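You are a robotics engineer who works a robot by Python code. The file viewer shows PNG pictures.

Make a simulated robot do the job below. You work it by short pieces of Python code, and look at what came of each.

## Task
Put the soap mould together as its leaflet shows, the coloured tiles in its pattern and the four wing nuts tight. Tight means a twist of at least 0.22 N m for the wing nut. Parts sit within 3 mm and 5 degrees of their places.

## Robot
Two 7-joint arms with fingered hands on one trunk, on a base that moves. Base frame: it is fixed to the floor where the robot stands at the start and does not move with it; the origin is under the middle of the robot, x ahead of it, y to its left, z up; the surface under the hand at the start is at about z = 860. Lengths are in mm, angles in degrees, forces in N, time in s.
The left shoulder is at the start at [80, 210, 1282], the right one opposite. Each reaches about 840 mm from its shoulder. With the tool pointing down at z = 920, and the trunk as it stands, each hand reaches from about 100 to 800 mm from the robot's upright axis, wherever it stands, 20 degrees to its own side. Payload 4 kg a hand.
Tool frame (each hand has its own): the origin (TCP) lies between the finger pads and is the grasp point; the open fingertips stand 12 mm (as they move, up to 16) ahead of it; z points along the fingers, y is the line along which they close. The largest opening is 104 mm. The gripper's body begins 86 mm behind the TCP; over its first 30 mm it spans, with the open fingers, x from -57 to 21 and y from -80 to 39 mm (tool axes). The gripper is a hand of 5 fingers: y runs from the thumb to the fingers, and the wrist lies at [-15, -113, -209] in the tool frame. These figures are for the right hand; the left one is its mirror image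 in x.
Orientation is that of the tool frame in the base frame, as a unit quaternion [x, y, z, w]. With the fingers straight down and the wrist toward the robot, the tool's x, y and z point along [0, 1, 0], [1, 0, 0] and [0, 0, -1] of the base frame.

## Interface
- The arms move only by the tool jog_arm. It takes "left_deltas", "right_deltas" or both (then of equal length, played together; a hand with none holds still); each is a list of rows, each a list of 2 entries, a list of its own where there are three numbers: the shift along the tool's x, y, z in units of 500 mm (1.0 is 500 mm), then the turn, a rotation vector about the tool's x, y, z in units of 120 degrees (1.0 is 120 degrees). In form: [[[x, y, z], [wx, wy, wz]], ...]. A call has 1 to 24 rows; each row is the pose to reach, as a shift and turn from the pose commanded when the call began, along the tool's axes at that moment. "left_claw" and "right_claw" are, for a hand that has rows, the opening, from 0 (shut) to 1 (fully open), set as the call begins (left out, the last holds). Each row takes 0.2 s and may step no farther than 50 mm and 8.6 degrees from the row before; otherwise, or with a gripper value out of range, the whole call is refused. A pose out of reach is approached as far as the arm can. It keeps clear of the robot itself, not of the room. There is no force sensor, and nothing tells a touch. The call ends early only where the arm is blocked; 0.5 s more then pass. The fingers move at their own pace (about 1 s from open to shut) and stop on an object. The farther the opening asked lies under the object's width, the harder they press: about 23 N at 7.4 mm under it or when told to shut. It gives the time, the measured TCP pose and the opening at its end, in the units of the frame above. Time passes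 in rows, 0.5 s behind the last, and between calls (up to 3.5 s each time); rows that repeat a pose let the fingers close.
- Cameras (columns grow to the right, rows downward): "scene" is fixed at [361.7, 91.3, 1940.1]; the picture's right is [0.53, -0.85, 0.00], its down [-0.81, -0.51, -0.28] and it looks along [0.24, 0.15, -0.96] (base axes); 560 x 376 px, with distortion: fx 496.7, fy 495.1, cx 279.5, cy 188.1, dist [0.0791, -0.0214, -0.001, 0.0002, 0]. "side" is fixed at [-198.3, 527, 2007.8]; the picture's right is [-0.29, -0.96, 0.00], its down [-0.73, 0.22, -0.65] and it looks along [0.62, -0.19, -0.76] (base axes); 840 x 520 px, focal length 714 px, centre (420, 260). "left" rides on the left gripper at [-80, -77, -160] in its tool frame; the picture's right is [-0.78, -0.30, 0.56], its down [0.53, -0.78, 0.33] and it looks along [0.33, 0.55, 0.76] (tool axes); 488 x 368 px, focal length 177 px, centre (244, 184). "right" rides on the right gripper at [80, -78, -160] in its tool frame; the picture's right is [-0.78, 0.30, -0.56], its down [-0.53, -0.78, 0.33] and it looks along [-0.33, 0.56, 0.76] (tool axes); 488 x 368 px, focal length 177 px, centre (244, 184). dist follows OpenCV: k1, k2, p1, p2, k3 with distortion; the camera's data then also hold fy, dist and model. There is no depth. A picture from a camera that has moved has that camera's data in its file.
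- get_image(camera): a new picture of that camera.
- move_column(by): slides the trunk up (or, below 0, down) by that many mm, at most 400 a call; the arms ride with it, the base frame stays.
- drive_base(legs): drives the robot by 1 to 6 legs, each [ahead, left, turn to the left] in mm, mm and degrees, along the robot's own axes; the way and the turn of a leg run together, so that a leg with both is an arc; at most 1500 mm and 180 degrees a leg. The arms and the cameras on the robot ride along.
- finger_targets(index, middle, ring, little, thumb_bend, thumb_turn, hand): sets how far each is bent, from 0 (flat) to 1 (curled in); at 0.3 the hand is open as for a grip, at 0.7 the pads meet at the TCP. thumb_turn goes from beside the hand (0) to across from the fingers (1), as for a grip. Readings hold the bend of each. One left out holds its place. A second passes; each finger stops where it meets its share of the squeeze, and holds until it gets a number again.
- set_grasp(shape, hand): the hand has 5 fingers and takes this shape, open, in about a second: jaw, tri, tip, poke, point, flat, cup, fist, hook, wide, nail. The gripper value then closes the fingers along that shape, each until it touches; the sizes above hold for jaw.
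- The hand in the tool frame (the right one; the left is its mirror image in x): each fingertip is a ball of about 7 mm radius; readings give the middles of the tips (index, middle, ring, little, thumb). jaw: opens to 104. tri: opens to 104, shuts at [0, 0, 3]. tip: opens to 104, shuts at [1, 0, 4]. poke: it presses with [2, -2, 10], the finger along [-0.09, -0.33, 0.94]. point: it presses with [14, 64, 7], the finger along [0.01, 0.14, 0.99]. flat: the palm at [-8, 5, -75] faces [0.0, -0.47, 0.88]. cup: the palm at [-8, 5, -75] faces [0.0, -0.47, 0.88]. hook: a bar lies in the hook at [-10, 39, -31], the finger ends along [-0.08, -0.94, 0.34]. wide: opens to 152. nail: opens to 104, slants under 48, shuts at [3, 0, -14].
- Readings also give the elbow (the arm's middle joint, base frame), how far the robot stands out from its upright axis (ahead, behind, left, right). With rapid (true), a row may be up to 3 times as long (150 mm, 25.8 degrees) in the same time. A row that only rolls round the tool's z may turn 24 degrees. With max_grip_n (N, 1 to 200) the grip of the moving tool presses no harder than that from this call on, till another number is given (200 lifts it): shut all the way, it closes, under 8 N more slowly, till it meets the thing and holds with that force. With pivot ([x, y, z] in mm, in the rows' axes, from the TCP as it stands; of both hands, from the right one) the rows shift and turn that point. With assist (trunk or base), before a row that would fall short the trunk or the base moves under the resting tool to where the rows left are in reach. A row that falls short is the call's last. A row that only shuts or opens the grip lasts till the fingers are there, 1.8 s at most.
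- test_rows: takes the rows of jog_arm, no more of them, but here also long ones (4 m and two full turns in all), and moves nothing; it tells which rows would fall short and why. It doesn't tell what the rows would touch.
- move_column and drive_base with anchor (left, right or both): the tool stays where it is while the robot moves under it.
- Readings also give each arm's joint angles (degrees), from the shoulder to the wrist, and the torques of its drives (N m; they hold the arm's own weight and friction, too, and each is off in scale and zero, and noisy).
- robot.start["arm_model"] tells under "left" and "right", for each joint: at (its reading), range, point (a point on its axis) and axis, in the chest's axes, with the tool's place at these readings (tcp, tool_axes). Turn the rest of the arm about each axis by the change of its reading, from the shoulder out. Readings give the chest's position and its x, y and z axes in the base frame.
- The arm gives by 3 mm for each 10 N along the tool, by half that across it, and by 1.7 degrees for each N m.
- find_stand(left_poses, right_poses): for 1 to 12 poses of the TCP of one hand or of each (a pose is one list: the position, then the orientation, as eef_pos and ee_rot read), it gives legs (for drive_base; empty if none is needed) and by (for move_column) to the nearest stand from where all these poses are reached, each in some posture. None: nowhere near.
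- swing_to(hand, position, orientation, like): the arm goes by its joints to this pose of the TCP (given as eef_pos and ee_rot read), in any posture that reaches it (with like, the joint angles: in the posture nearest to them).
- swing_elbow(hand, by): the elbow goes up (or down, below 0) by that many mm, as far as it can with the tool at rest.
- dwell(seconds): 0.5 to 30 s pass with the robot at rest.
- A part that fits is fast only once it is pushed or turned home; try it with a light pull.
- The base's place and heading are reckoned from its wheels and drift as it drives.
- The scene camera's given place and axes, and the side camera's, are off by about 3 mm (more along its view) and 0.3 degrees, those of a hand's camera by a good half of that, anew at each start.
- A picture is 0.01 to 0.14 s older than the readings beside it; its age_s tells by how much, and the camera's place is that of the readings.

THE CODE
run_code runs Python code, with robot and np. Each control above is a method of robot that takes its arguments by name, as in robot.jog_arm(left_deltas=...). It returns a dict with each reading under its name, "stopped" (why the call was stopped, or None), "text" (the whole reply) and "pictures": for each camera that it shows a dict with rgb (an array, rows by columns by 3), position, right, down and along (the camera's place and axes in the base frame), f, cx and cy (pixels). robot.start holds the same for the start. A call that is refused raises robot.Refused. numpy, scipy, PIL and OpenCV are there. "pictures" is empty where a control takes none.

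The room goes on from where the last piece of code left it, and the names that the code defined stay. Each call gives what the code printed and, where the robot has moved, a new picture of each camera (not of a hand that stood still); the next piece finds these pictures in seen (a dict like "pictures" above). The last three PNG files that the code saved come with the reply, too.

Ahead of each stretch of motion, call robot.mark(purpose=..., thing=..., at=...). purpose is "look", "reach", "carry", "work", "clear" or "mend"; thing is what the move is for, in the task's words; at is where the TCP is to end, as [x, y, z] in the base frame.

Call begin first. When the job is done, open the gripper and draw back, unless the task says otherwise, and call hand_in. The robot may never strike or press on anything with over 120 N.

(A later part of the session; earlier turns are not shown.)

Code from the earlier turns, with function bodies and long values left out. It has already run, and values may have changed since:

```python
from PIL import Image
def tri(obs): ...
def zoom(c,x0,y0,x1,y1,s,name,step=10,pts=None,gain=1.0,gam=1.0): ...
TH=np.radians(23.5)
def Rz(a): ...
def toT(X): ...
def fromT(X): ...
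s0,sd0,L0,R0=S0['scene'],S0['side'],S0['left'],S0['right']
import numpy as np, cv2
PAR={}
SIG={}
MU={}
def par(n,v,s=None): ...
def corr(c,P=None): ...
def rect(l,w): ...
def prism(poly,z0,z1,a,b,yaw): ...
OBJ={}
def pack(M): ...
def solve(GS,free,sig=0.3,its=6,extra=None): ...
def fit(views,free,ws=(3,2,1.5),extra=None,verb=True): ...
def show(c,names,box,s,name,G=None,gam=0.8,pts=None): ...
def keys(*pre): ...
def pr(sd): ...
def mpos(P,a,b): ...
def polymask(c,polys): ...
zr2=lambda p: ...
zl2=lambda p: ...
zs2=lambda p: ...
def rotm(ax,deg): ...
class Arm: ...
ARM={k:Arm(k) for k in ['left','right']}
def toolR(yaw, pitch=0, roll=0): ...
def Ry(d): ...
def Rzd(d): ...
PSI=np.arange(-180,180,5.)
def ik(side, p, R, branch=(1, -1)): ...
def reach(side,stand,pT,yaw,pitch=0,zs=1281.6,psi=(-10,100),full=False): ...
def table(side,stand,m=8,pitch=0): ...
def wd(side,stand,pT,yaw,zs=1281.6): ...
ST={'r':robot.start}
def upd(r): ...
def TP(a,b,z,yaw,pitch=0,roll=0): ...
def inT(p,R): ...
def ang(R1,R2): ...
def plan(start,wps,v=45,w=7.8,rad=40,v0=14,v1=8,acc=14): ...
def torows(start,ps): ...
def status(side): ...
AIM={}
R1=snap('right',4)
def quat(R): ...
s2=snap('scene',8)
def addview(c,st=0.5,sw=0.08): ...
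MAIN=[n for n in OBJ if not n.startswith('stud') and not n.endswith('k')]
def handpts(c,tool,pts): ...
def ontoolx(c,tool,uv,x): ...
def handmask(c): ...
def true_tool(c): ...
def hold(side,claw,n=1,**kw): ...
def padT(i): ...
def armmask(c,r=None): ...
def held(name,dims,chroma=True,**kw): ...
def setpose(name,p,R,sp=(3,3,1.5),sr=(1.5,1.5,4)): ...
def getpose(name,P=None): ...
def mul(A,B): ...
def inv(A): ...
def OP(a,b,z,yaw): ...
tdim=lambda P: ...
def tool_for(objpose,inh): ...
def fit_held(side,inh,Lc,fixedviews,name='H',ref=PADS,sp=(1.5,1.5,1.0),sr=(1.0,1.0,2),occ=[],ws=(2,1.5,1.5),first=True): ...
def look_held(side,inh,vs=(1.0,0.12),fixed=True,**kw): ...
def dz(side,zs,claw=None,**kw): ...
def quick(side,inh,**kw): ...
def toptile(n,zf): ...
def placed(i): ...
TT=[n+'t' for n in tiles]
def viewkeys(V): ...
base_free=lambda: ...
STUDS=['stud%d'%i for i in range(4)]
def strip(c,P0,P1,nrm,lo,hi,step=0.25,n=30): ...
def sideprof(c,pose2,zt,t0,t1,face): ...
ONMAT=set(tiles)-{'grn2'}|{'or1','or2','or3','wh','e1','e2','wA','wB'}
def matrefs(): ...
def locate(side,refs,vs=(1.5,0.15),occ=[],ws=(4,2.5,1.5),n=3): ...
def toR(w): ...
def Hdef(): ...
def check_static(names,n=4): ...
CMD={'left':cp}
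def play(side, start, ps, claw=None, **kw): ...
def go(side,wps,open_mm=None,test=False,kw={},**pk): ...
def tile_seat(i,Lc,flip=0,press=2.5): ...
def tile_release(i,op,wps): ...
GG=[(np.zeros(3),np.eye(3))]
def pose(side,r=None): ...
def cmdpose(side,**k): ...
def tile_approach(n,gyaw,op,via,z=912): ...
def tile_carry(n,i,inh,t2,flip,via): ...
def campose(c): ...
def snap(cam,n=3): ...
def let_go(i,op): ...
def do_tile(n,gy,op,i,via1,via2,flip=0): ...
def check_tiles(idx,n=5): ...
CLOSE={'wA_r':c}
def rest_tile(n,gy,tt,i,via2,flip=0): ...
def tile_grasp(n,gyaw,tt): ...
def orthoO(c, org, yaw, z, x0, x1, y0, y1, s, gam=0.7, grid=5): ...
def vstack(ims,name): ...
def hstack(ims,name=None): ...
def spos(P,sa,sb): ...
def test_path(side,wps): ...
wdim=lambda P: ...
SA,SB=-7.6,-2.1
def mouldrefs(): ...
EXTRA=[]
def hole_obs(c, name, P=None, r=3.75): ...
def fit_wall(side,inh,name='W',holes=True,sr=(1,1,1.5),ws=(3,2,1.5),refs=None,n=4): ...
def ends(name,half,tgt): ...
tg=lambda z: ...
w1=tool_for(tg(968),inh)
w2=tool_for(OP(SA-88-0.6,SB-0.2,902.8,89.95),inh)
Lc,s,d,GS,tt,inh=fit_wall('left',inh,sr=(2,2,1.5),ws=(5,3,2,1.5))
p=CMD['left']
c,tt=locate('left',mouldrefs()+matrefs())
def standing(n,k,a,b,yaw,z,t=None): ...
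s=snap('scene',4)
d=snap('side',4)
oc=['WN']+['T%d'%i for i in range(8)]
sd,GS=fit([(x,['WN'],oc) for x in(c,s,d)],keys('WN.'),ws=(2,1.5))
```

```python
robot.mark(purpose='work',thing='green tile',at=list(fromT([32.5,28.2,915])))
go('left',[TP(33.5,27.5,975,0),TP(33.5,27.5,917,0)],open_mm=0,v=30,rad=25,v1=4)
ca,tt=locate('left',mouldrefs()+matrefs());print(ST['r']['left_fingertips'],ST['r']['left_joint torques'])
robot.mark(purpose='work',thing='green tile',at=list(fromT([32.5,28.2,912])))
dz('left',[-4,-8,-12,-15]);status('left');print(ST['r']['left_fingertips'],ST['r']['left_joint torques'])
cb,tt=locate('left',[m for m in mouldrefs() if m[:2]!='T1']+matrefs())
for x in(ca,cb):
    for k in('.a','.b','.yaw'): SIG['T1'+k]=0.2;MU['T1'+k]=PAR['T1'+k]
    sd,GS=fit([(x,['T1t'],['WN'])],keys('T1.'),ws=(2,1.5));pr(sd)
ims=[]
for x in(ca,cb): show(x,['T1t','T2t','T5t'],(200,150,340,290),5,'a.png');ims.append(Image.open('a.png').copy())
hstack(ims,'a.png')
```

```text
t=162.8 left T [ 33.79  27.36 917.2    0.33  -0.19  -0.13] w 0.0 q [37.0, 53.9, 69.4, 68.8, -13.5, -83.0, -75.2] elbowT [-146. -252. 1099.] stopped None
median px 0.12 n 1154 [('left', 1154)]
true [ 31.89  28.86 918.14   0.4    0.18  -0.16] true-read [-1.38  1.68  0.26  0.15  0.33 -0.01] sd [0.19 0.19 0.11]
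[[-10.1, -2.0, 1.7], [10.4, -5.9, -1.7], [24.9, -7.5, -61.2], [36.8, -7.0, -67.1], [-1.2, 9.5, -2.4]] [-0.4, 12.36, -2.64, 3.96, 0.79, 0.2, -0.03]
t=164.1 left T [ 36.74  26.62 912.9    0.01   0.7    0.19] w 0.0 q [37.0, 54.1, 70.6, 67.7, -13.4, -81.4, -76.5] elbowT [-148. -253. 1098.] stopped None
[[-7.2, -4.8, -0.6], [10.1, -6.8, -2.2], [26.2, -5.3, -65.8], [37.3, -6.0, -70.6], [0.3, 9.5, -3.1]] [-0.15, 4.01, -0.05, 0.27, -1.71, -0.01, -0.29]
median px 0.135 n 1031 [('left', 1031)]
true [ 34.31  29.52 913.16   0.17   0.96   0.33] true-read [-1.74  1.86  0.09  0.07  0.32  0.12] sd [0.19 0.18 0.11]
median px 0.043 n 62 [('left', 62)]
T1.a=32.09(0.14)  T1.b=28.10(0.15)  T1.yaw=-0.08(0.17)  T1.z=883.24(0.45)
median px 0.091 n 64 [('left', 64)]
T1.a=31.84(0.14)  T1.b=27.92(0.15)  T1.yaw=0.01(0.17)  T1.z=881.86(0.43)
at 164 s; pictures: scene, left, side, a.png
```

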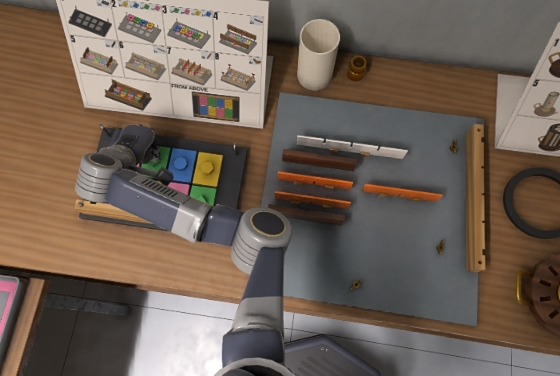

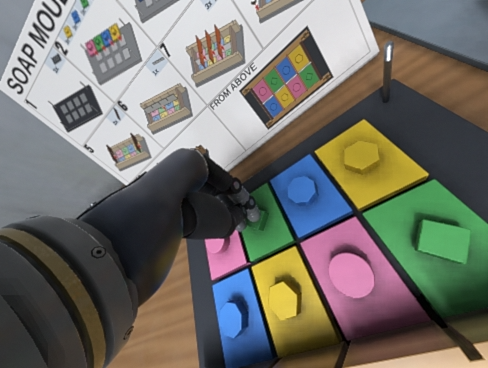

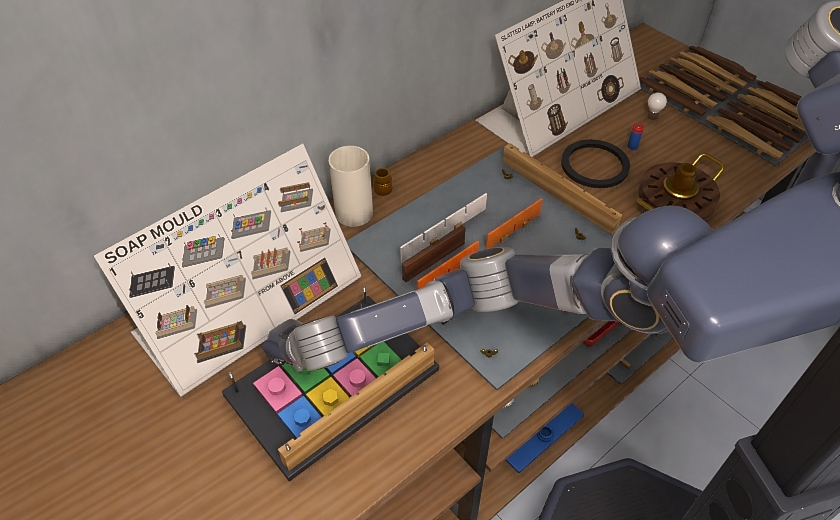

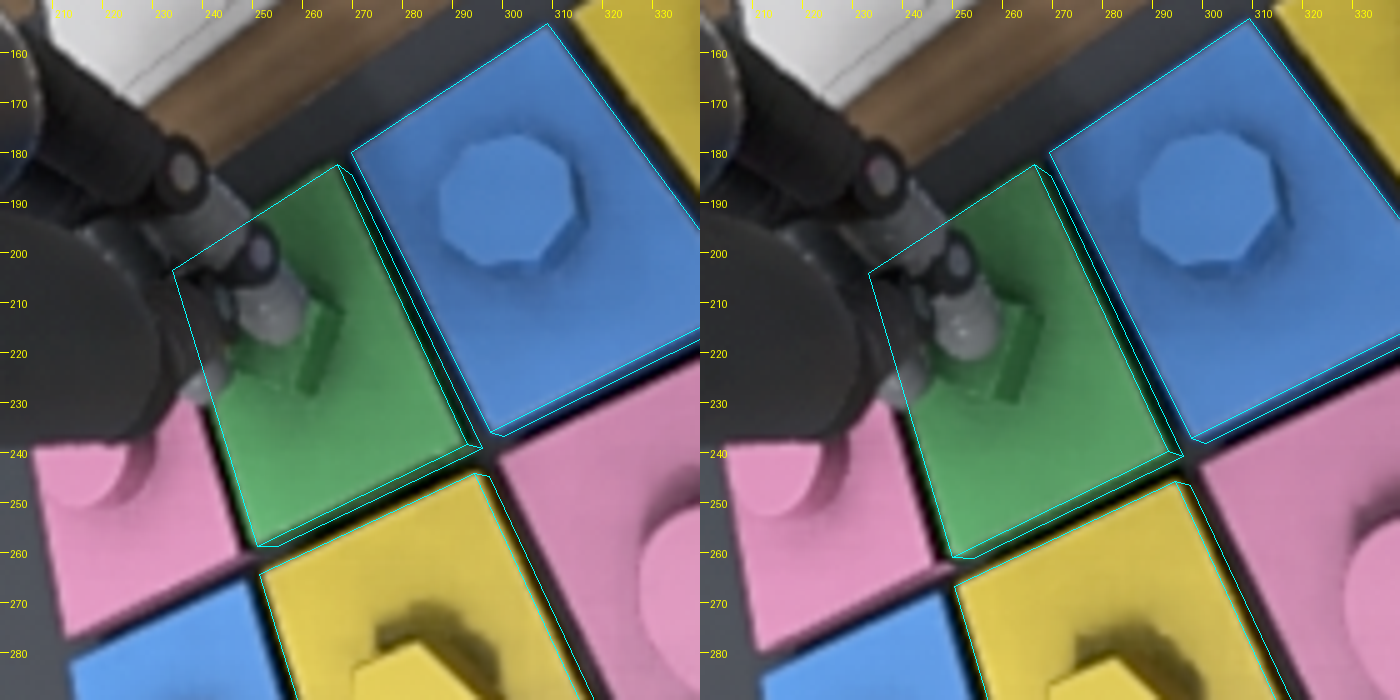

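```python
def swing(side,w,like):
    wr=mul(inv(GG[0]),w)
    r=upd(robot.swing_to(hand=side,position=list(map(float,wr[0])),orientation=quat(wr[1]),like=list(map(float,like))));CMD[side]=w;AIM[side]=w;status(side);return r
def stand():
    r=ST['r'];ch=mul(GG[0],(np.array(r['chest position']),np.array(r['chest axes']).T));t=toT(ch[0]);return (t[0],t[1],np.degrees(np.arctan2(ch[1][1,0],ch[1][0,0])-TH))
def like_for(side,w,psi):
    q=inT(*w);return reach(side,stand(),q[:3],q[3],psi=psi,zs=ST['r']['chest position'][2],full=True)
st=stand();print(st)
pk=Rz(np.radians(st[2]))@[260,410,0];park=TP(st[0]+pk[0],st[1]+pk[1],1030,st[2]+5)
robot.mark(purpose='clear',thing='left hand away from the mould',at=list(park[0]))
p=CMD['left'];go('left',[(p[0]+[0,0,120],p[1])],open_mm=34,v=35,v0=10,v1=14)
m=like_for('left',park,(20,40));print(m)
swing('left',park,m[2])
for k in('.a','.b','.yaw'): SIG['T1'+k]=3
robot.mark(purpose='reach',thing='long wall',at=list(fromT([54,-676,907])))
r=upd(robot.drive_base(legs=[[0,0,33.5]]));print(r['stopped'],r['robot x, y, heading'],stand(),r['stands out'])
s,d=check_tiles(range(8))
```

```text
(np.float64(-539.8529462749528), np.float64(-446.2860844627446), np.float64(-23.689075386051517))
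t=165.7 left T [  33.76   27.04 1023.1    -0.09    0.03    0.16] w 12.2 q [37.4, 63.8, 63.9, 75.8, -20.4, -95.9, -71.5] elbowT [-124. -239. 1142.] stopped None
(np.float64(-14.29607855754604), np.float64(20.0), array([ 121.3 ,   23.89,  -56.02,  128.92,   53.82, -106.68,  -25.62]), array([   5.53,  294.43, -278.53]))
t=170.6 left T [-136.95 -176.47 1030.8   -18.56   -0.06   -0.15] w 13.0 q [-42.0, -51.3, 96.8, 129.4, 69.4, -81.7, -11.8] elbowT [-499.  -83. 1092.] stopped None
None [188.4, -141.1, 33.8] (np.float64(-540.9095371313904), np.float64(-444.9543127998486), np.float64(10.41890616743034)) [460.0, 270.0, 475.0, 562.0]
median px 0.087 n 1665 [('scene', 808), ('side', 857)]
T0 [ -0.38  -0.78   0.05 883.02] [0.19 0.1  0.25 0.33]
T1 [ -0.6   -0.01   0.11 882.76] [0.21 0.12 0.27 0.35]
T2 [  0.05  -0.2    0.47 882.59] [0.21 0.12 0.28 0.35]
T3 [ -0.33   0.52   0.11 882.65] [0.23 0.12 0.29 0.36]
T4 [ -0.24  -0.35  -0.06 882.47] [0.21 0.11 0.3  0.35]
T5 [ -0.53   0.46   0.23 883.12] [0.2  0.11 0.3  0.35]
T6 [  1.35   0.11   0.1  881.51] [0.23 0.12 0.33 0.38]
T7 [  6.89   0.46   0.15 882.53] [0.24 0.12 0.34 0.39]
at 174 s; pictures: scene, right, left, side
```

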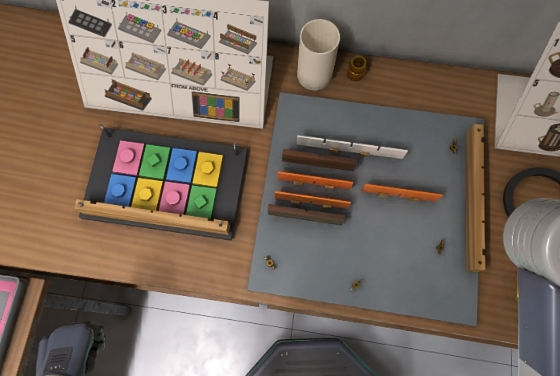

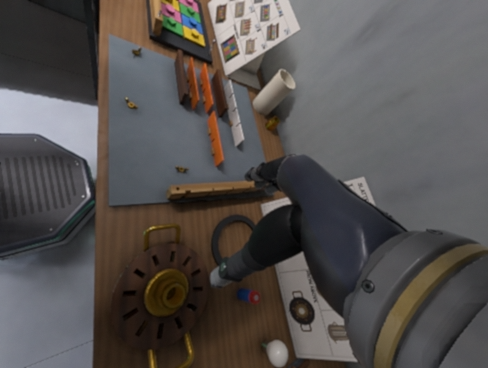

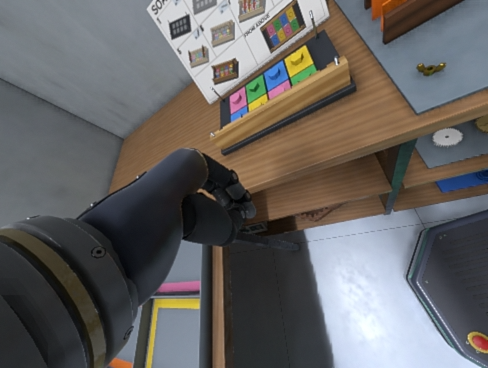

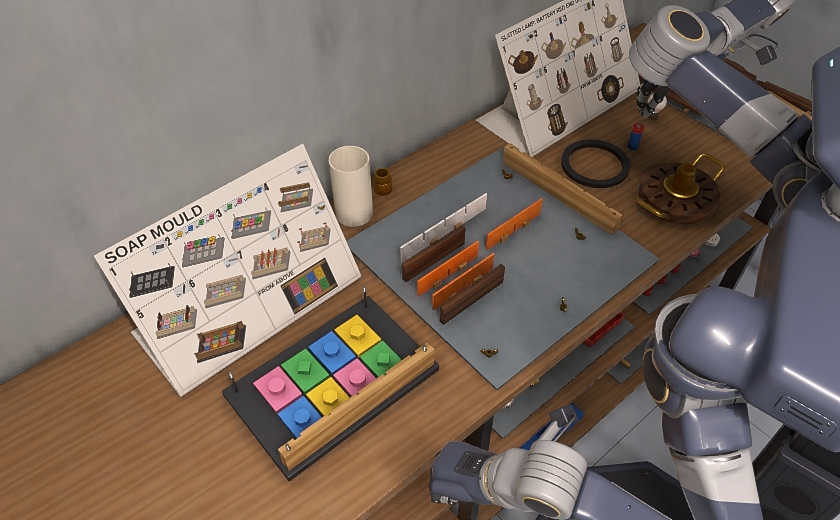

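```python
for i,v in {6:(0.29,0.01,0.13,882.73),7:(0.62,0.52,0.1,882.96),1:(-0.5,0,0.1,882.76)}.items():
    a,b,y=padT(i);PAR['T%d.a'%i]=a+v[0];PAR['T%d.b'%i]=b+v[1];PAR['T%d.yaw'%i]=y+v[2];PAR['T%d.z'%i]=v[3]
def sim_swing(side,q1,n=9):
    q0=np.array(ST['r'][side+'_joint angles']);r=ST['r'];ch=mul(GG[0],(np.array(r['chest position']),np.array(r['chest axes']).T))
    for t in np.linspace(0,1,n):
        p,R,P,A=ARM[side].fk(q0+t*(np.array(q1)-q0));print('  ',np.round(toT(ch[0]+ch[1]@p)),'z-axis',np.round((Rz(TH).T@ch[1]@R)[:,2],1),'elbow',np.round(toT(ch[0]+ch[1]@P[3])))
c,tt=locate('right',mouldrefs()+matrefs(),vs=(6,0.6),ws=(6,4,2.5,1.5));CLOSE['r0']=c
c2,tt2=locate('left',mouldrefs()+matrefs(),vs=(6,0.6),ws=(6,4,2.5,1.5))
yB=PAR['wB.yaw']+90;pre=TP(PAR['wB.a'],PAR['wB.b'],1000,yB)
for ps in [(50,55),(70,75),(90,95)]:
    m=like_for('right',pre,ps);print(m);sim_swing('right',m[2])
print(ST['r']['left_fingertips'],ST['r']['left_bend'])
```

```text
median px 0.147 n 724 [('right', 724)]
true [ -94.83 -789.84 1145.24   55.03   -0.37   -0.26] true-read [-1.04  0.57  3.5  -0.21 -0.13 -0.27] sd [0.86 0.56 0.6 ]
median px 0.138 n 657 [('left', 657)]
true [-357.53    5.62 1030.08   15.31    0.13   -0.16] true-read [ 1.1  -0.63  0.46 -0.03  0.07 -0.02] sd [0.71 0.54 0.4 ]
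(np.float64(20.422341022698888), np.float64(55.0), array([ 48.78,  68.66, -60.6 ,  49.99,  92.08, -94.58, -84.99]), array([ 246.16, -430.95, -118.02]))
   [ -96. -793. 1141.] z-axis [-0. -0. -1.] elbow [-149. -597. 1389.]
   [ -45. -899. 1220.] z-axis [ 0.2 -0.3 -0.9] elbow [-136. -624. 1357.]
   [  -3. -948. 1321.] z-axis [ 0.4 -0.6 -0.7] elbow [-129. -654. 1324.]
   [  48. -933. 1397.] z-axis [ 0.5 -0.7 -0.5] elbow [-130. -687. 1291.]
   [ 106. -873. 1408.] z-axis [ 0.7 -0.6 -0.4] elbow [-138. -721. 1260.]
   [ 151. -803. 1346.] z-axis [ 0.7 -0.5 -0.5] elbow [-152. -752. 1232.]
   [ 160. -744. 1233.] z-axis [ 0.6 -0.3 -0.7] elbow [-172. -781. 1206.]
   [ 123. -702. 1107.] z-axis [ 0.4 -0.2 -0.9] elbow [-195. -805. 1183.]
   [  54. -675. 1000.] z-axis [ 0.  0. -1.] elbow [-221. -824. 1162.]
(np.float64(28.679007112893203), np.float64(75.0), array([ 51.78,  76.57, -79.66,  49.99, 110.23, -86.32, -86.61]), array([ 242.07, -452.73,  -72.85]))
   [ -96. -793. 1141.] z-axis [-0. -0. -1.] elbow [-149. -597. 1389.]
   [ -41. -911. 1242.] z-axis [ 0.3 -0.4 -0.9] elbow [-137. -626. 1361.]
   [   0. -956. 1374.] z-axis [ 0.5 -0.7 -0.6] elbow [-131. -659. 1333.]
   [  52. -917. 1469.] z-axis [ 0.6 -0.7 -0.3] elbow [-132. -695. 1305.]
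   [ 116. -832. 1478.] z-axis [ 0.8 -0.6 -0.2] elbow [-140. -731. 1280.]
   [ 165. -750. 1394.] z-axis [ 0.8 -0.4 -0.3] elbow [-155. -766. 1258.]
   [ 171. -698. 1256.] z-axis [ 0.7 -0.3 -0.6] elbow [-174. -798. 1239.]
   [ 127. -677. 1113.] z-axis [ 0.4 -0.2 -0.9] elbow [-197. -825. 1222.]
   [  54. -675. 1000.] z-axis [ 0.  0. -1.] elbow [-221. -846. 1207.]
(np.float64(35.077415530584915), np.float64(95.0), array([ 51.96,  84.99, -97.85,  49.99, 128.92, -79.  , -90.8 ]), array([ 246.19, -459.74,  -23.19]))
   [ -96. -793. 1141.] z-axis [-0. -0. -1.] elbow [-149. -597. 1389.]
   [ -35. -920. 1266.] z-axis [ 0.3 -0.4 -0.8] elbow [-138. -626. 1366.]
   [   3. -952. 1428.] z-axis [ 0.5 -0.7 -0.4] elbow [-133. -660. 1342.]
   [  55. -882. 1538.] z-axis [ 0.7 -0.7 -0.1] elbow [-134. -697. 1321.]
   [ 121. -767. 1535.] z-axis [ 0.9 -0.5 -0. ] elbow [-142. -735. 1302.]
   [ 171. -676. 1425.] z-axis [ 0.9 -0.3 -0.2] elbow [-156. -770. 1287.]
   [ 171. -639. 1263.] z-axis [ 0.8 -0.2 -0.6] elbow [-174. -803. 1275.]
   [ 122. -645. 1112.] z-axis [ 0.4 -0.1 -0.9] elbow [-194. -830. 1266.]
   [  54. -675. 1000.] z-axis [ 0.  0. -1.] elbow [-216. -853. 1257.]
[[-6.9, -0.3, -2.8], [9.6, -3.6, -7.9], [25.2, -6.6, -55.6], [35.9, -8.4, -61.7], [0.2, 8.4, -6.9]] [0.74, 0.76, 0.95, 0.96, 0.78, 1.0]
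at 178 s; pictures: none, as the robot has not moved
```

```python
CMD['right']=cmdpose('right')[0];CMD['left']=cmdpose('left')[0];print(inT(*CMD['right']),inT(*CMD['left']))
a,b=PAR['wB.a'],PAR['wB.b']
test_path('right',[TP(a-20,b-20,1030,85),TP(a,b,980,yB),TP(a,b,907,yB),TP(a,b,1000,yB),TP(a,b+100,1000,40),TP(70,-270,1000,0),TP(80,-250,918,0)])
q=np.array(ST['r']['right_joint angles']);A=ARM['right'];p,R,P,_=A.fk(q);qq,E,mg=ik('right',p,R);print('swivel now',PSI[np.linalg.norm(E-P[3],axis=1).argmin()])
st=stand()
for nm,w in [('pick',TP(a,b,907,yB)),('lift',TP(a,b,1000,yB)),('mid',TP(a,b+100,1000,40)),('place',TP(80,-250,1000,0)),('place low',TP(80,-250,918,0))]:
    t=inT(*w);p=(t[:3]-[st[0],st[1],1281])@Rz(np.radians(st[2]));qq,E,mg=ik('right',p,toolR(t[3]-st[2]));print('%-10s'%nm,''.join('#' if m>5 else ('|' if s%90==0 else '.') for m,s in zip(mg,PSI)))
for tgt in [TP(-60,-700,1060,yB),TP(-95,-740,1100,80)]:
    m=like_for('right',tgt,(80,85));print(m);sim_swing('right',m[2],7)
```

```text
[ -94.11 -791.11 1140.9    55.22   -0.22   -0.01] [-358.61    5.94 1030.07   15.37    0.14   -0.06]
every row is in reach
swivel now -110.0
pick       |........#####################################################..........
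lift       |.......###########.................|...######################..........
mid        |......##########################################################.......
place      |........########################################################.......
place low  |.........#######################################################.......
(np.float64(31.119457800594333), np.float64(85.0), array([ 75.88,  85.48, -87.32,  82.82, 121.27, -82.96, -77.08]), array([ 131.06, -506.8 ,  -24.29]))
   [ -96. -793. 1141.] z-axis [-0. -0. -1.] elbow [-149. -597. 1389.]
   [ -69. -971. 1305.] z-axis [ 0.3 -0.6 -0.8] elbow [-137. -657. 1359.]
   [ -69. -990. 1513.] z-axis [ 0.4 -0.9 -0.2] elbow [-142. -724. 1329.]
   [  -1. -871. 1591.] z-axis [ 0.7 -0.7  0.1] elbow [-167. -790. 1304.]
   [  86. -759. 1462.] z-axis [ 0.9 -0.5 -0.1] elbow [-209. -847. 1283.]
   [  68. -718. 1230.] z-axis [ 0.7 -0.3 -0.7] elbow [-263. -891. 1268.]
   [ -60. -699. 1060.] z-axis [ 0.  0. -1.] elbow [-320. -920. 1256.]
(np.float64(18.46101228698805), np.float64(80.0), array([ 88.54,  85.78, -80.05,  91.09, 120.05, -85.02, -66.2 ]), array([  65.43, -511.31,  -25.22]))
   [ -96. -793. 1141.] z-axis [-0. -0. -1.] elbow [-149. -597. 1389.]
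   [ -86. -980. 1297.] z-axis [ 0.3 -0.5 -0.8] elbow [-137. -667. 1359.]
   [ -110. -1018.  1504.] z-axis [ 0.4 -0.9 -0.3] elbow [-149. -744. 1330.]
   [ -57. -918. 1597.] z-axis [ 0.5 -0.8  0.1] elbow [-185. -816. 1304.]
   [  35. -820. 1489.] z-axis [ 0.8 -0.6 -0. ] elbow [-241. -876. 1284.]
   [  28. -779. 1265.] z-axis [ 0.6 -0.4 -0.6] elbow [-310. -916. 1268.]
   [ -95. -739. 1100.] z-axis [ 0.  0. -1.] elbow [-384. -936. 1255.]
at 182 s; pictures: scene, side
```

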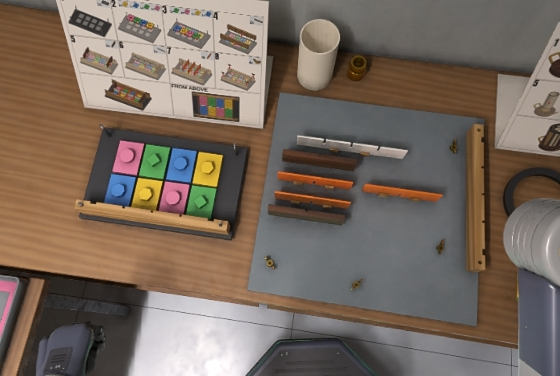

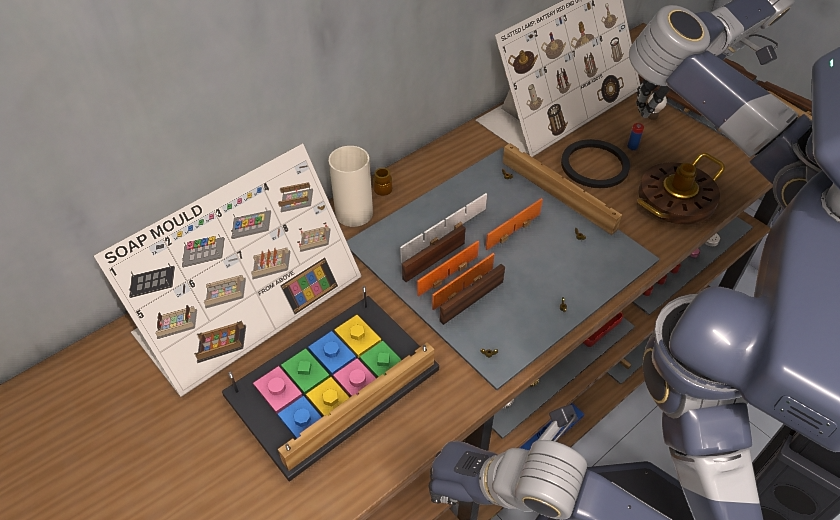

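```python
robot.mark(purpose='reach',thing='long wall',at=list(fromT([a,b,907])))
upd(robot.set_grasp(shape='tri',hand='right'))
wps=[TP(a-10,b-10,1010,yB-3),TP(a,b,985,yB),TP(a,b,936,yB)]
r=go('right',wps,test=True);assert 'every row' in r['text']
go('right',wps,open_mm=40,rad=30,v1=5);print(ST['r']['right_fingertips'],ST['r']['left_fingertips'])
c,tt=locate('right',mouldrefs()+matrefs());CLOSE['r1']=c;print(a,b,yB)
show(c,['wB'],(0,0,400,368),3,'a.png',c['G'],pts=handpts(c,c['tool'],c['tips']))
```

```text
10 rows: every row is in reach
t=185.8 right T [  53.52 -675.61  934.6    92.52   -0.13   -0.09] w 40.0 q [6.1, 85.1, 115.8, 45.7, -78.6, -94.5, -136.3] elbowT [-125. -598. 1259.] stopped None
[[9.1, 27.4, 3.7], [-8.0, 26.9, 3.7], [-24.9, -7.8, -55.6], [-36.9, -8.5, -62.4], [-0.4, -28.9, 2.9]] [[-6.9, -0.3, -2.8], [9.6, -3.6, -7.9], [25.2, -6.6, -55.6], [35.9, -8.4, -61.7], [0.2, 8.4, -6.9]]
median px 0.198 n 786 [('right', 786)]
true [  53.63 -675.43  936.51   92.44   -0.43   -0.07] true-read [ 0.75  0.27 -0.21 -0.05 -0.31  0.01] sd [0.26 0.17 0.16]
53.84086844490134 -675.8963434967586 92.62108165309957
at 186 s; pictures: scene, right, side, a.png
```

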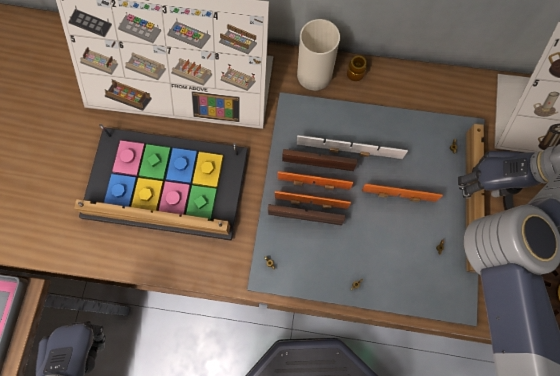

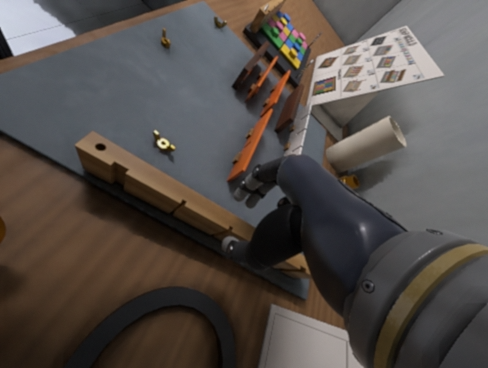

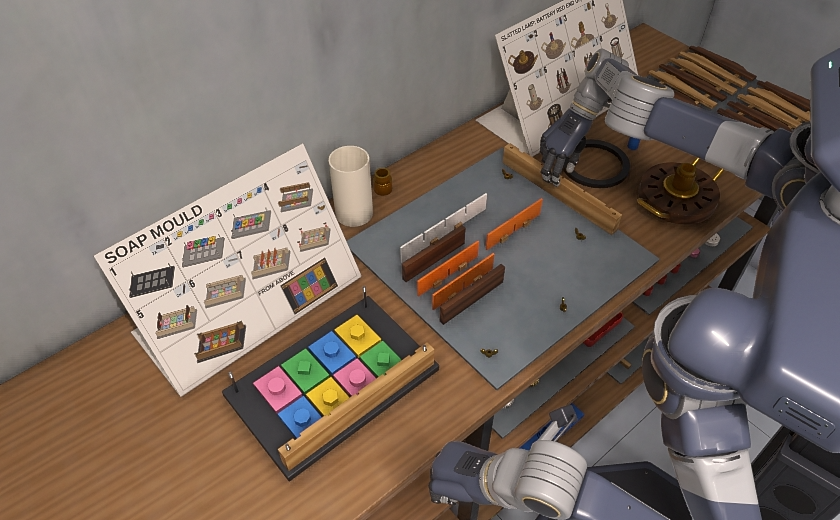

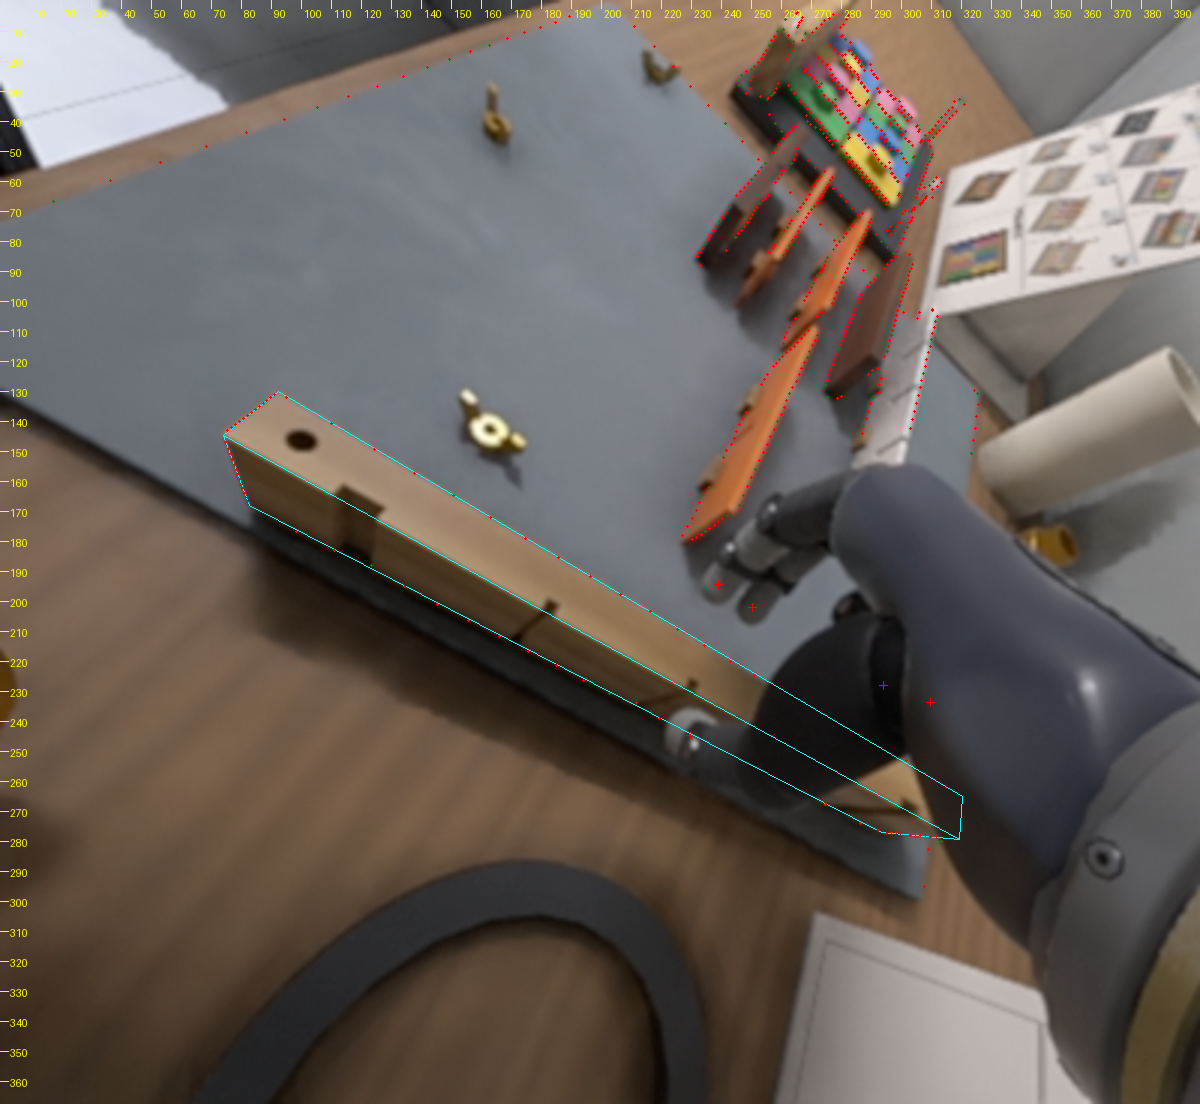

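```python
_hm=handmask
def handmask(c):
    _hm(c)
    if c['name']=='right':
        m=c['mask'];m2=m.copy();m2[5:,:-2]|=m[:-5,2:];c['mask']=m2
g=TP(a,b,907,yB)
play('right',tt,plan(tt,[g],v=9,v0=7,v1=4,w=2))
hold('right',0);status('right');print(ST['r']['right_fingertips'])
ONMAT.discard('wB')
c2,t2=locate('right',matrefs(),occ=['wB'])
setpose('W',*OP(a,b,PAR['z.mat']+24.3,PAR['wB.yaw']),sp=(2,2,0.5),sr=(0.3,1,2))
s=snap('scene',4);d=snap('side',4);armmask(s);armmask(d)
sd,GS=fit([(x,['W'],['W']+list(ONMAT)) for x in(c2,s,d)],keys('W.'),ws=(4,2.5,1.5,1.5));pr(sd)
inh=mul(inv(t2),getpose('W'));print(inh[0])
assert 8<ST['r']['right_grip_width']<24
robot.mark(purpose='carry',thing='long wall',at=list(fromT([SA+88,SB,918])))
p=inT(*CMD['right'])
wps=[TP(p[0],p[1],975,p[3]),TP(p[0]-25,p[1]+25,1000,p[3]-8)]
r=go('right',wps,test=True);assert 'every row' in r['text']
go('right',wps,v=28,v0=6,acc=9,v1=7,rad=15)
c3=snap('right',2);handmask(c3);setpose('W',*mul(c3['tool'],inh));show(c3,['W'],(40,80,360,320),3,'a.png')
```

```text
t=192.1 right T [  54.35 -676.96  904.5    92.63    0.34   -0.06] w 11.0 q [7.5, 81.3, 116.1, 42.4, -76.6, -91.9, -136.7] elbowT [-129. -607. 1242.] stopped None
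[[9.4, 11.1, 4.1], [-9.8, 11.8, 3.6], [-25.7, -6.0, -65.0], [-36.6, -6.4, -70.3], [0.6, -13.5, 2.0]]
median px 0.117 n 327 [('right', 327)]
true [  53.36 -678.15  907.75   92.34   -0.01   -0.12] true-read [-0.79 -1.11  1.88 -0.14 -0.28 -0.05] sd [0.42 0.57 0.42]
median px 0.159 n 133 [('right', 32), ('scene', 20), ('side', 81)]
W.a=55.50(0.19)  W.b=-679.69(0.13)  W.z=893.49(0.22)  W.ra=0.18(0.22)  W.rb=-0.79(0.13)  W.yaw=2.59(0.07)
[-2.07 -1.6  14.27]
6 rows: every row is in reach
t=195.9 right T [  30.01 -650.67  999.6    85.03   -0.06   -0.22] w 10.8 q [-4.8, 94.0, 112.3, 66.2, -76.8, -97.5, -135.6] elbowT [-140. -541. 1311.] stopped None
at 196 s; pictures: scene, right, side, a.png
```

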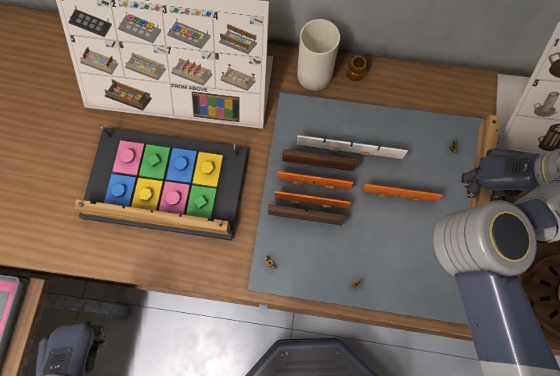

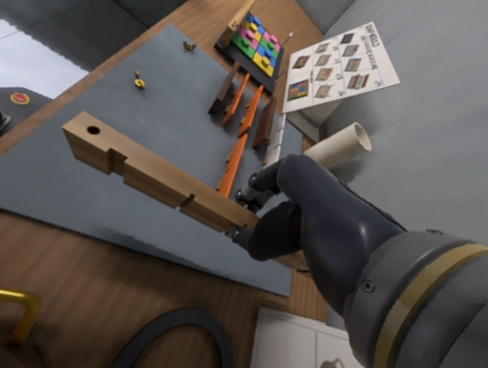

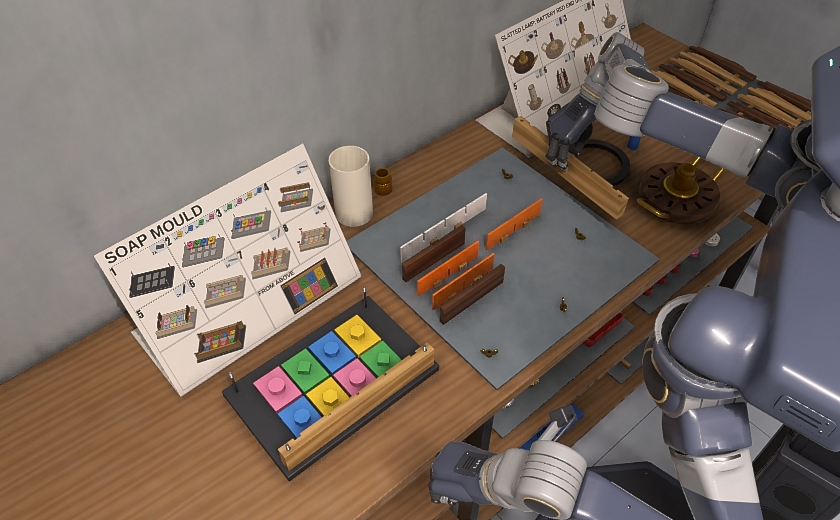

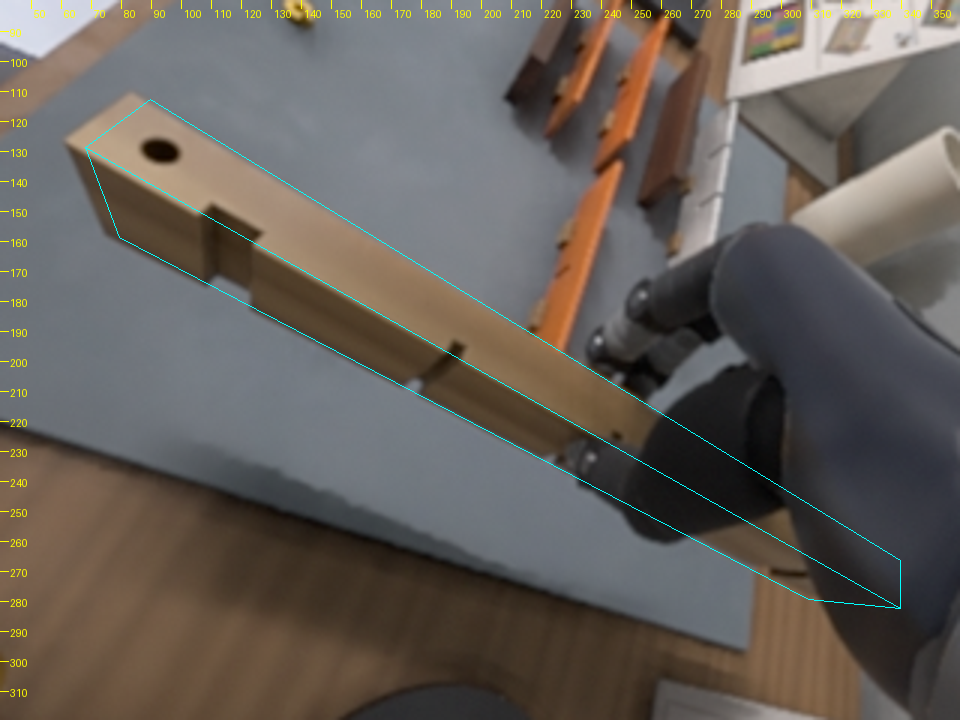

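```python
def drive(da,db,turn=0):
    h=np.radians(stand()[2]);v=Rz(-h)@[da,db,0]
    r=upd(robot.drive_base(legs=[[float(v[0]),float(v[1]),turn]]));print('drive',r['stopped'],np.round(stand(),1))
    for sd__ in('left','right'): CMD[sd__]=cmdpose(sd__)[0];AIM[sd__]=CMD[sd__]
drive(8,245)
c,tt=locate('right',mouldrefs()+matrefs(),vs=(6,0.6),ws=(6,4,2.5,1.5),occ=['W']);print(inT(*CMD['right']))
c2,tt2=locate('left',mouldrefs()+matrefs(),vs=(6,0.6),ws=(6,4,2.5,1.5));print(inT(*CMD['left']))
Lc,s,d,GS,tt,inh=fit_wall('right',inh,sr=(2,2,2),ws=(7,5,3,2,1.5));print(inh[0])
show(Lc,['W'],(40,80,360,320),3,'a.png',GS[0][1])
tg=lambda z:OP(SA+88,SB,z,-90.07)
w=tool_for(tg(978),inh);q=inT(*w);print(q)
wps=[TP(30,-330,1005,35),TP(45,-200,1005,5),TP(q[0]-15,q[1]-20,1005,q[3]),w]
go('right',wps,test=True,v=35)
```

```text
drive None [-528.2 -199.7    9.8]
median px 0.208 n 821 [('right', 821)]
true [  37.38 -409.12 1001.93   84.23   -0.28   -0.4 ] true-read [-0.69  2.55  2.47 -0.13 -0.19 -0.23] sd [0.32 0.31 0.2 ]
[  38.66 -411.5   999.72   84.43   -0.07   -0.07]
median px 0.09 n 479 [('left', 479)]
true [-344.49  247.51 1030.4    14.89    0.14   -0.  ] true-read [-1.68 -0.45 -0.7   0.14  0.12  0.12] sd [0.66 0.57 0.94]
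[-342.98  248.38 1029.92   14.79    0.04   -0.1 ]
hole offsets [('right', -1, [0.22, -0.15]), ('scene', 1, [0.02, -0.47]), ('scene', -1, [0.65, -1.47]), ('side', 1, [0.03, -0.04]), ('side', -1, [-0.07, -0.25])]
W.a=38.66(-0.6,s0.10)  W.b=-413.09(-2.1,s0.11)  W.z=989.89(+2.6,s0.18)  W.ra=0.75(+0.9,s0.19)  W.rb=-0.33(+0.3,s0.06)  W.yaw=-2.59(+2.9,s0.03) [63, 17, 87]
tool true [  37.42 -409.67 1001.1    84.28   -0.16   -0.22] cmd [  38.66 -411.5   999.72   84.43   -0.07   -0.07]
[-1.6  -3.23 11.23]
[ 83.91  -0.77 989.18  -3.19  -0.99   0.44]
19 rows: every row is in reach
at 210 s; pictures: scene, right, left, side, a.png
```

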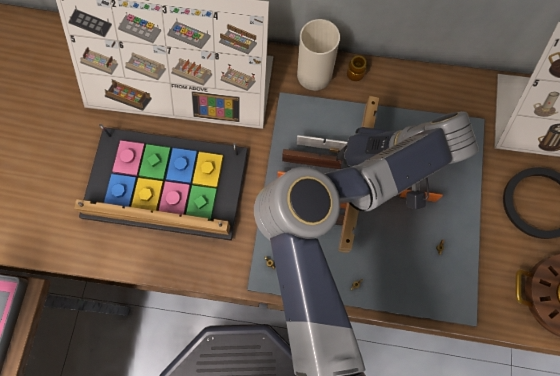

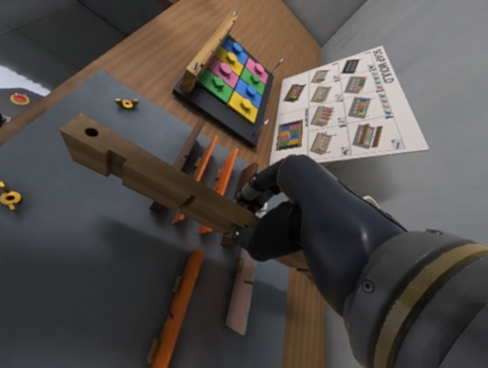

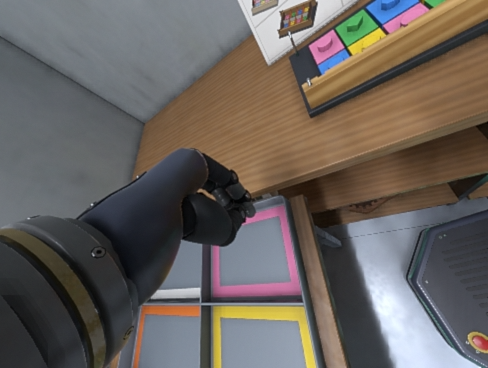

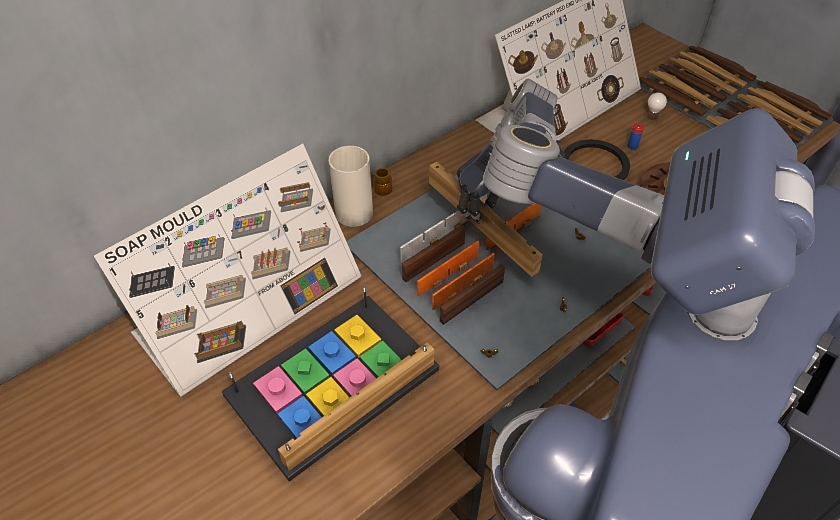

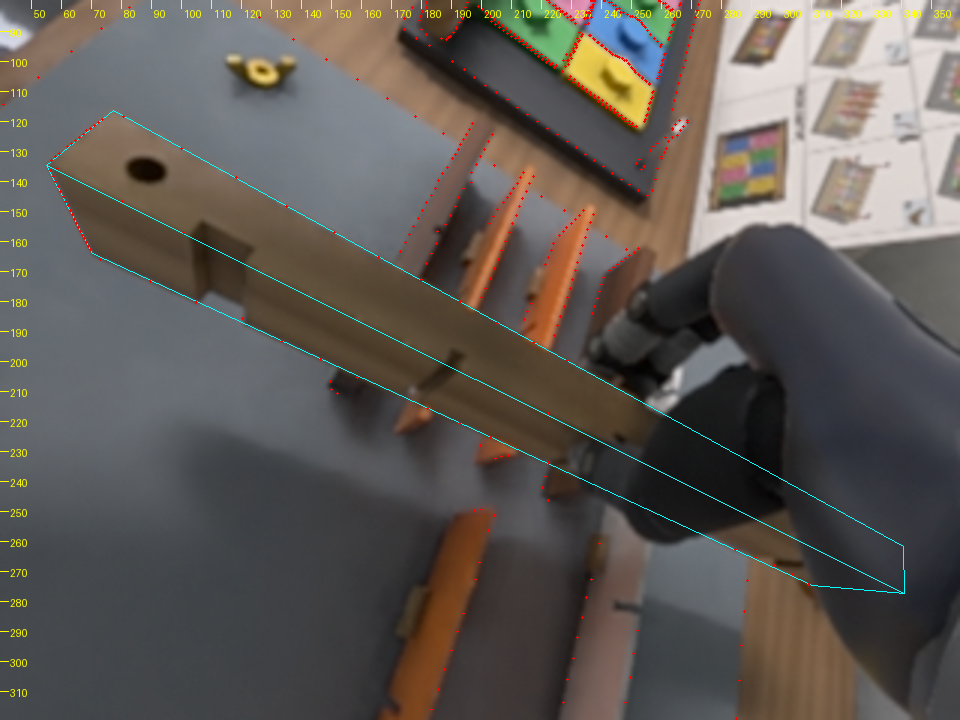

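```python
D=(Rz(TH)@np.array([-1.3,0.5,0]),np.eye(3));GG[0]=mul(D,GG[0])
for k in CMD: CMD[k]=mul(D,CMD[k])
RV=[(R0,MAIN+TT),(R1,MAIN+TT),(CLOSE['r0'],['mat','wB','or1','or2','or3','wh','e1','e2','WN','base']),(CLOSE['r1'],['mat','wB','or1','or2','or3','wh','e1','e2','WN','base']),(c,['mat','or1','or2','or3','wh','e1','e2']+mouldrefs(),['W']+mouldrefs()+list(ONMAT))]
for v in RV[2:]: addview(v[0],1.5,0.12)
sd,GS=fit(RV,keys('right.')+viewkeys(RV),ws=(3,2,1.5));pr({k:v for k,v in sd.items() if k.startswith('right')})
Lc,s,d,GS,tt,inh=fit_wall('right',inh,sr=(2,2,2),ws=(4,3,2,1.5));print(inh[0])
w=tool_for(tg(978),inh);q=inT(*w)
wps=[TP(30,-330,1005,35),TP(45,-200,1005,5),TP(q[0]-15,q[1]-20,1005,q[3]),w]
go('right',wps,v=35,v0=6,acc=8,v1=4,rad=30,w=6);print(ST['r']['right_fingertips'])
Lc,s,d,GS,tt,inh=fit_wall('right',inh,sr=(2,2,2),ws=(7,5,3,2,1.5));ends('W',145.85,tg(0))
show(Lc,['W']+STUDS,(20,80,400,340),3.5,'a.png',GS[0][1]);show(s,['W']+STUDS,(60,90,260,170),7,'b.png',GS[1][1]);show(d,['W']+STUDS,(195,235,400,410),6,'c.png',GS[2][1])
```

```text
median px 0.152 n 3608 [('right', 1089), ('right', 691), ('right', 500), ('right', 517), ('right', 811)]
right.t0=0.50(0.57)  right.w0=-0.10(0.05)  right.t1=-3.36(0.56)  right.w1=-0.21(0.05)  right.t2=-0.42(0.58)  right.w2=0.08(0.05)
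hole offsets [('right', -1, [0.16, 0.05]), ('scene', 1, [0.1, -0.55]), ('scene', -1, [0.72, -1.91]), ('side', 1, [-0.43, 0.32]), ('side', -1, [0.4, -0.88])]
W.a=38.15(-0.5,s0.11)  W.b=-413.01(-0.1,s0.11)  W.z=990.07(+0.4,s0.18)  W.ra=1.02(+0.3,s0.19)  W.rb=0.12(+0.5,s0.06)  W.yaw=-3.93(-1.3,s0.03) [66, 16, 85]
tool true [  37.46 -410.19 1000.24   84.33   -0.06   -0.12] cmd [  37.36 -411.    999.72   84.43   -0.07   -0.07]
[-0.98 -2.72 10.17]
t=220.6 right T [ 82.33   0.3  986.4   -1.8   -0.8   -0.24] w 10.9 q [-54.7, 82.8, 95.3, 40.1, -109.2, -49.4, 34.5] elbowT [-306. -116. 1246.] stopped None
[[7.9, 10.0, 2.6], [-9.1, 10.8, 2.4], [-24.8, -4.7, -64.7], [-36.7, -5.6, -70.0], [-0.6, -12.4, 2.3]]
hole offsets [('right', -1, [-0.09, 0.02]), ('scene', 1, [0.06, -0.08]), ('scene', -1, [-0.36, 0.62]), ('side', -1, [0.24, 0.75])]
W.a=79.12(-0.5,s0.18)  W.b=-0.03(+0.2,s0.09)  W.z=976.98(+0.5,s0.38)  W.ra=-0.05(+0.2,s0.14)  W.rb=0.28(+0.3,s0.20)  W.yaw=-90.28(-0.4,s0.06) [65, 41, 55]
tool true [ 82.82   0.58 986.63  -1.63  -1.31  -0.32] cmd [ 83.35  -1.19 988.11  -1.82  -1.14  -0.14]
  end 1 off [-1.94  2.05] bottom z 952.9
  end -1 off [-0.87  2.05] bottom z 952.6
at 222 s; pictures: scene, right, side, a.png, b.png, c.png
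```

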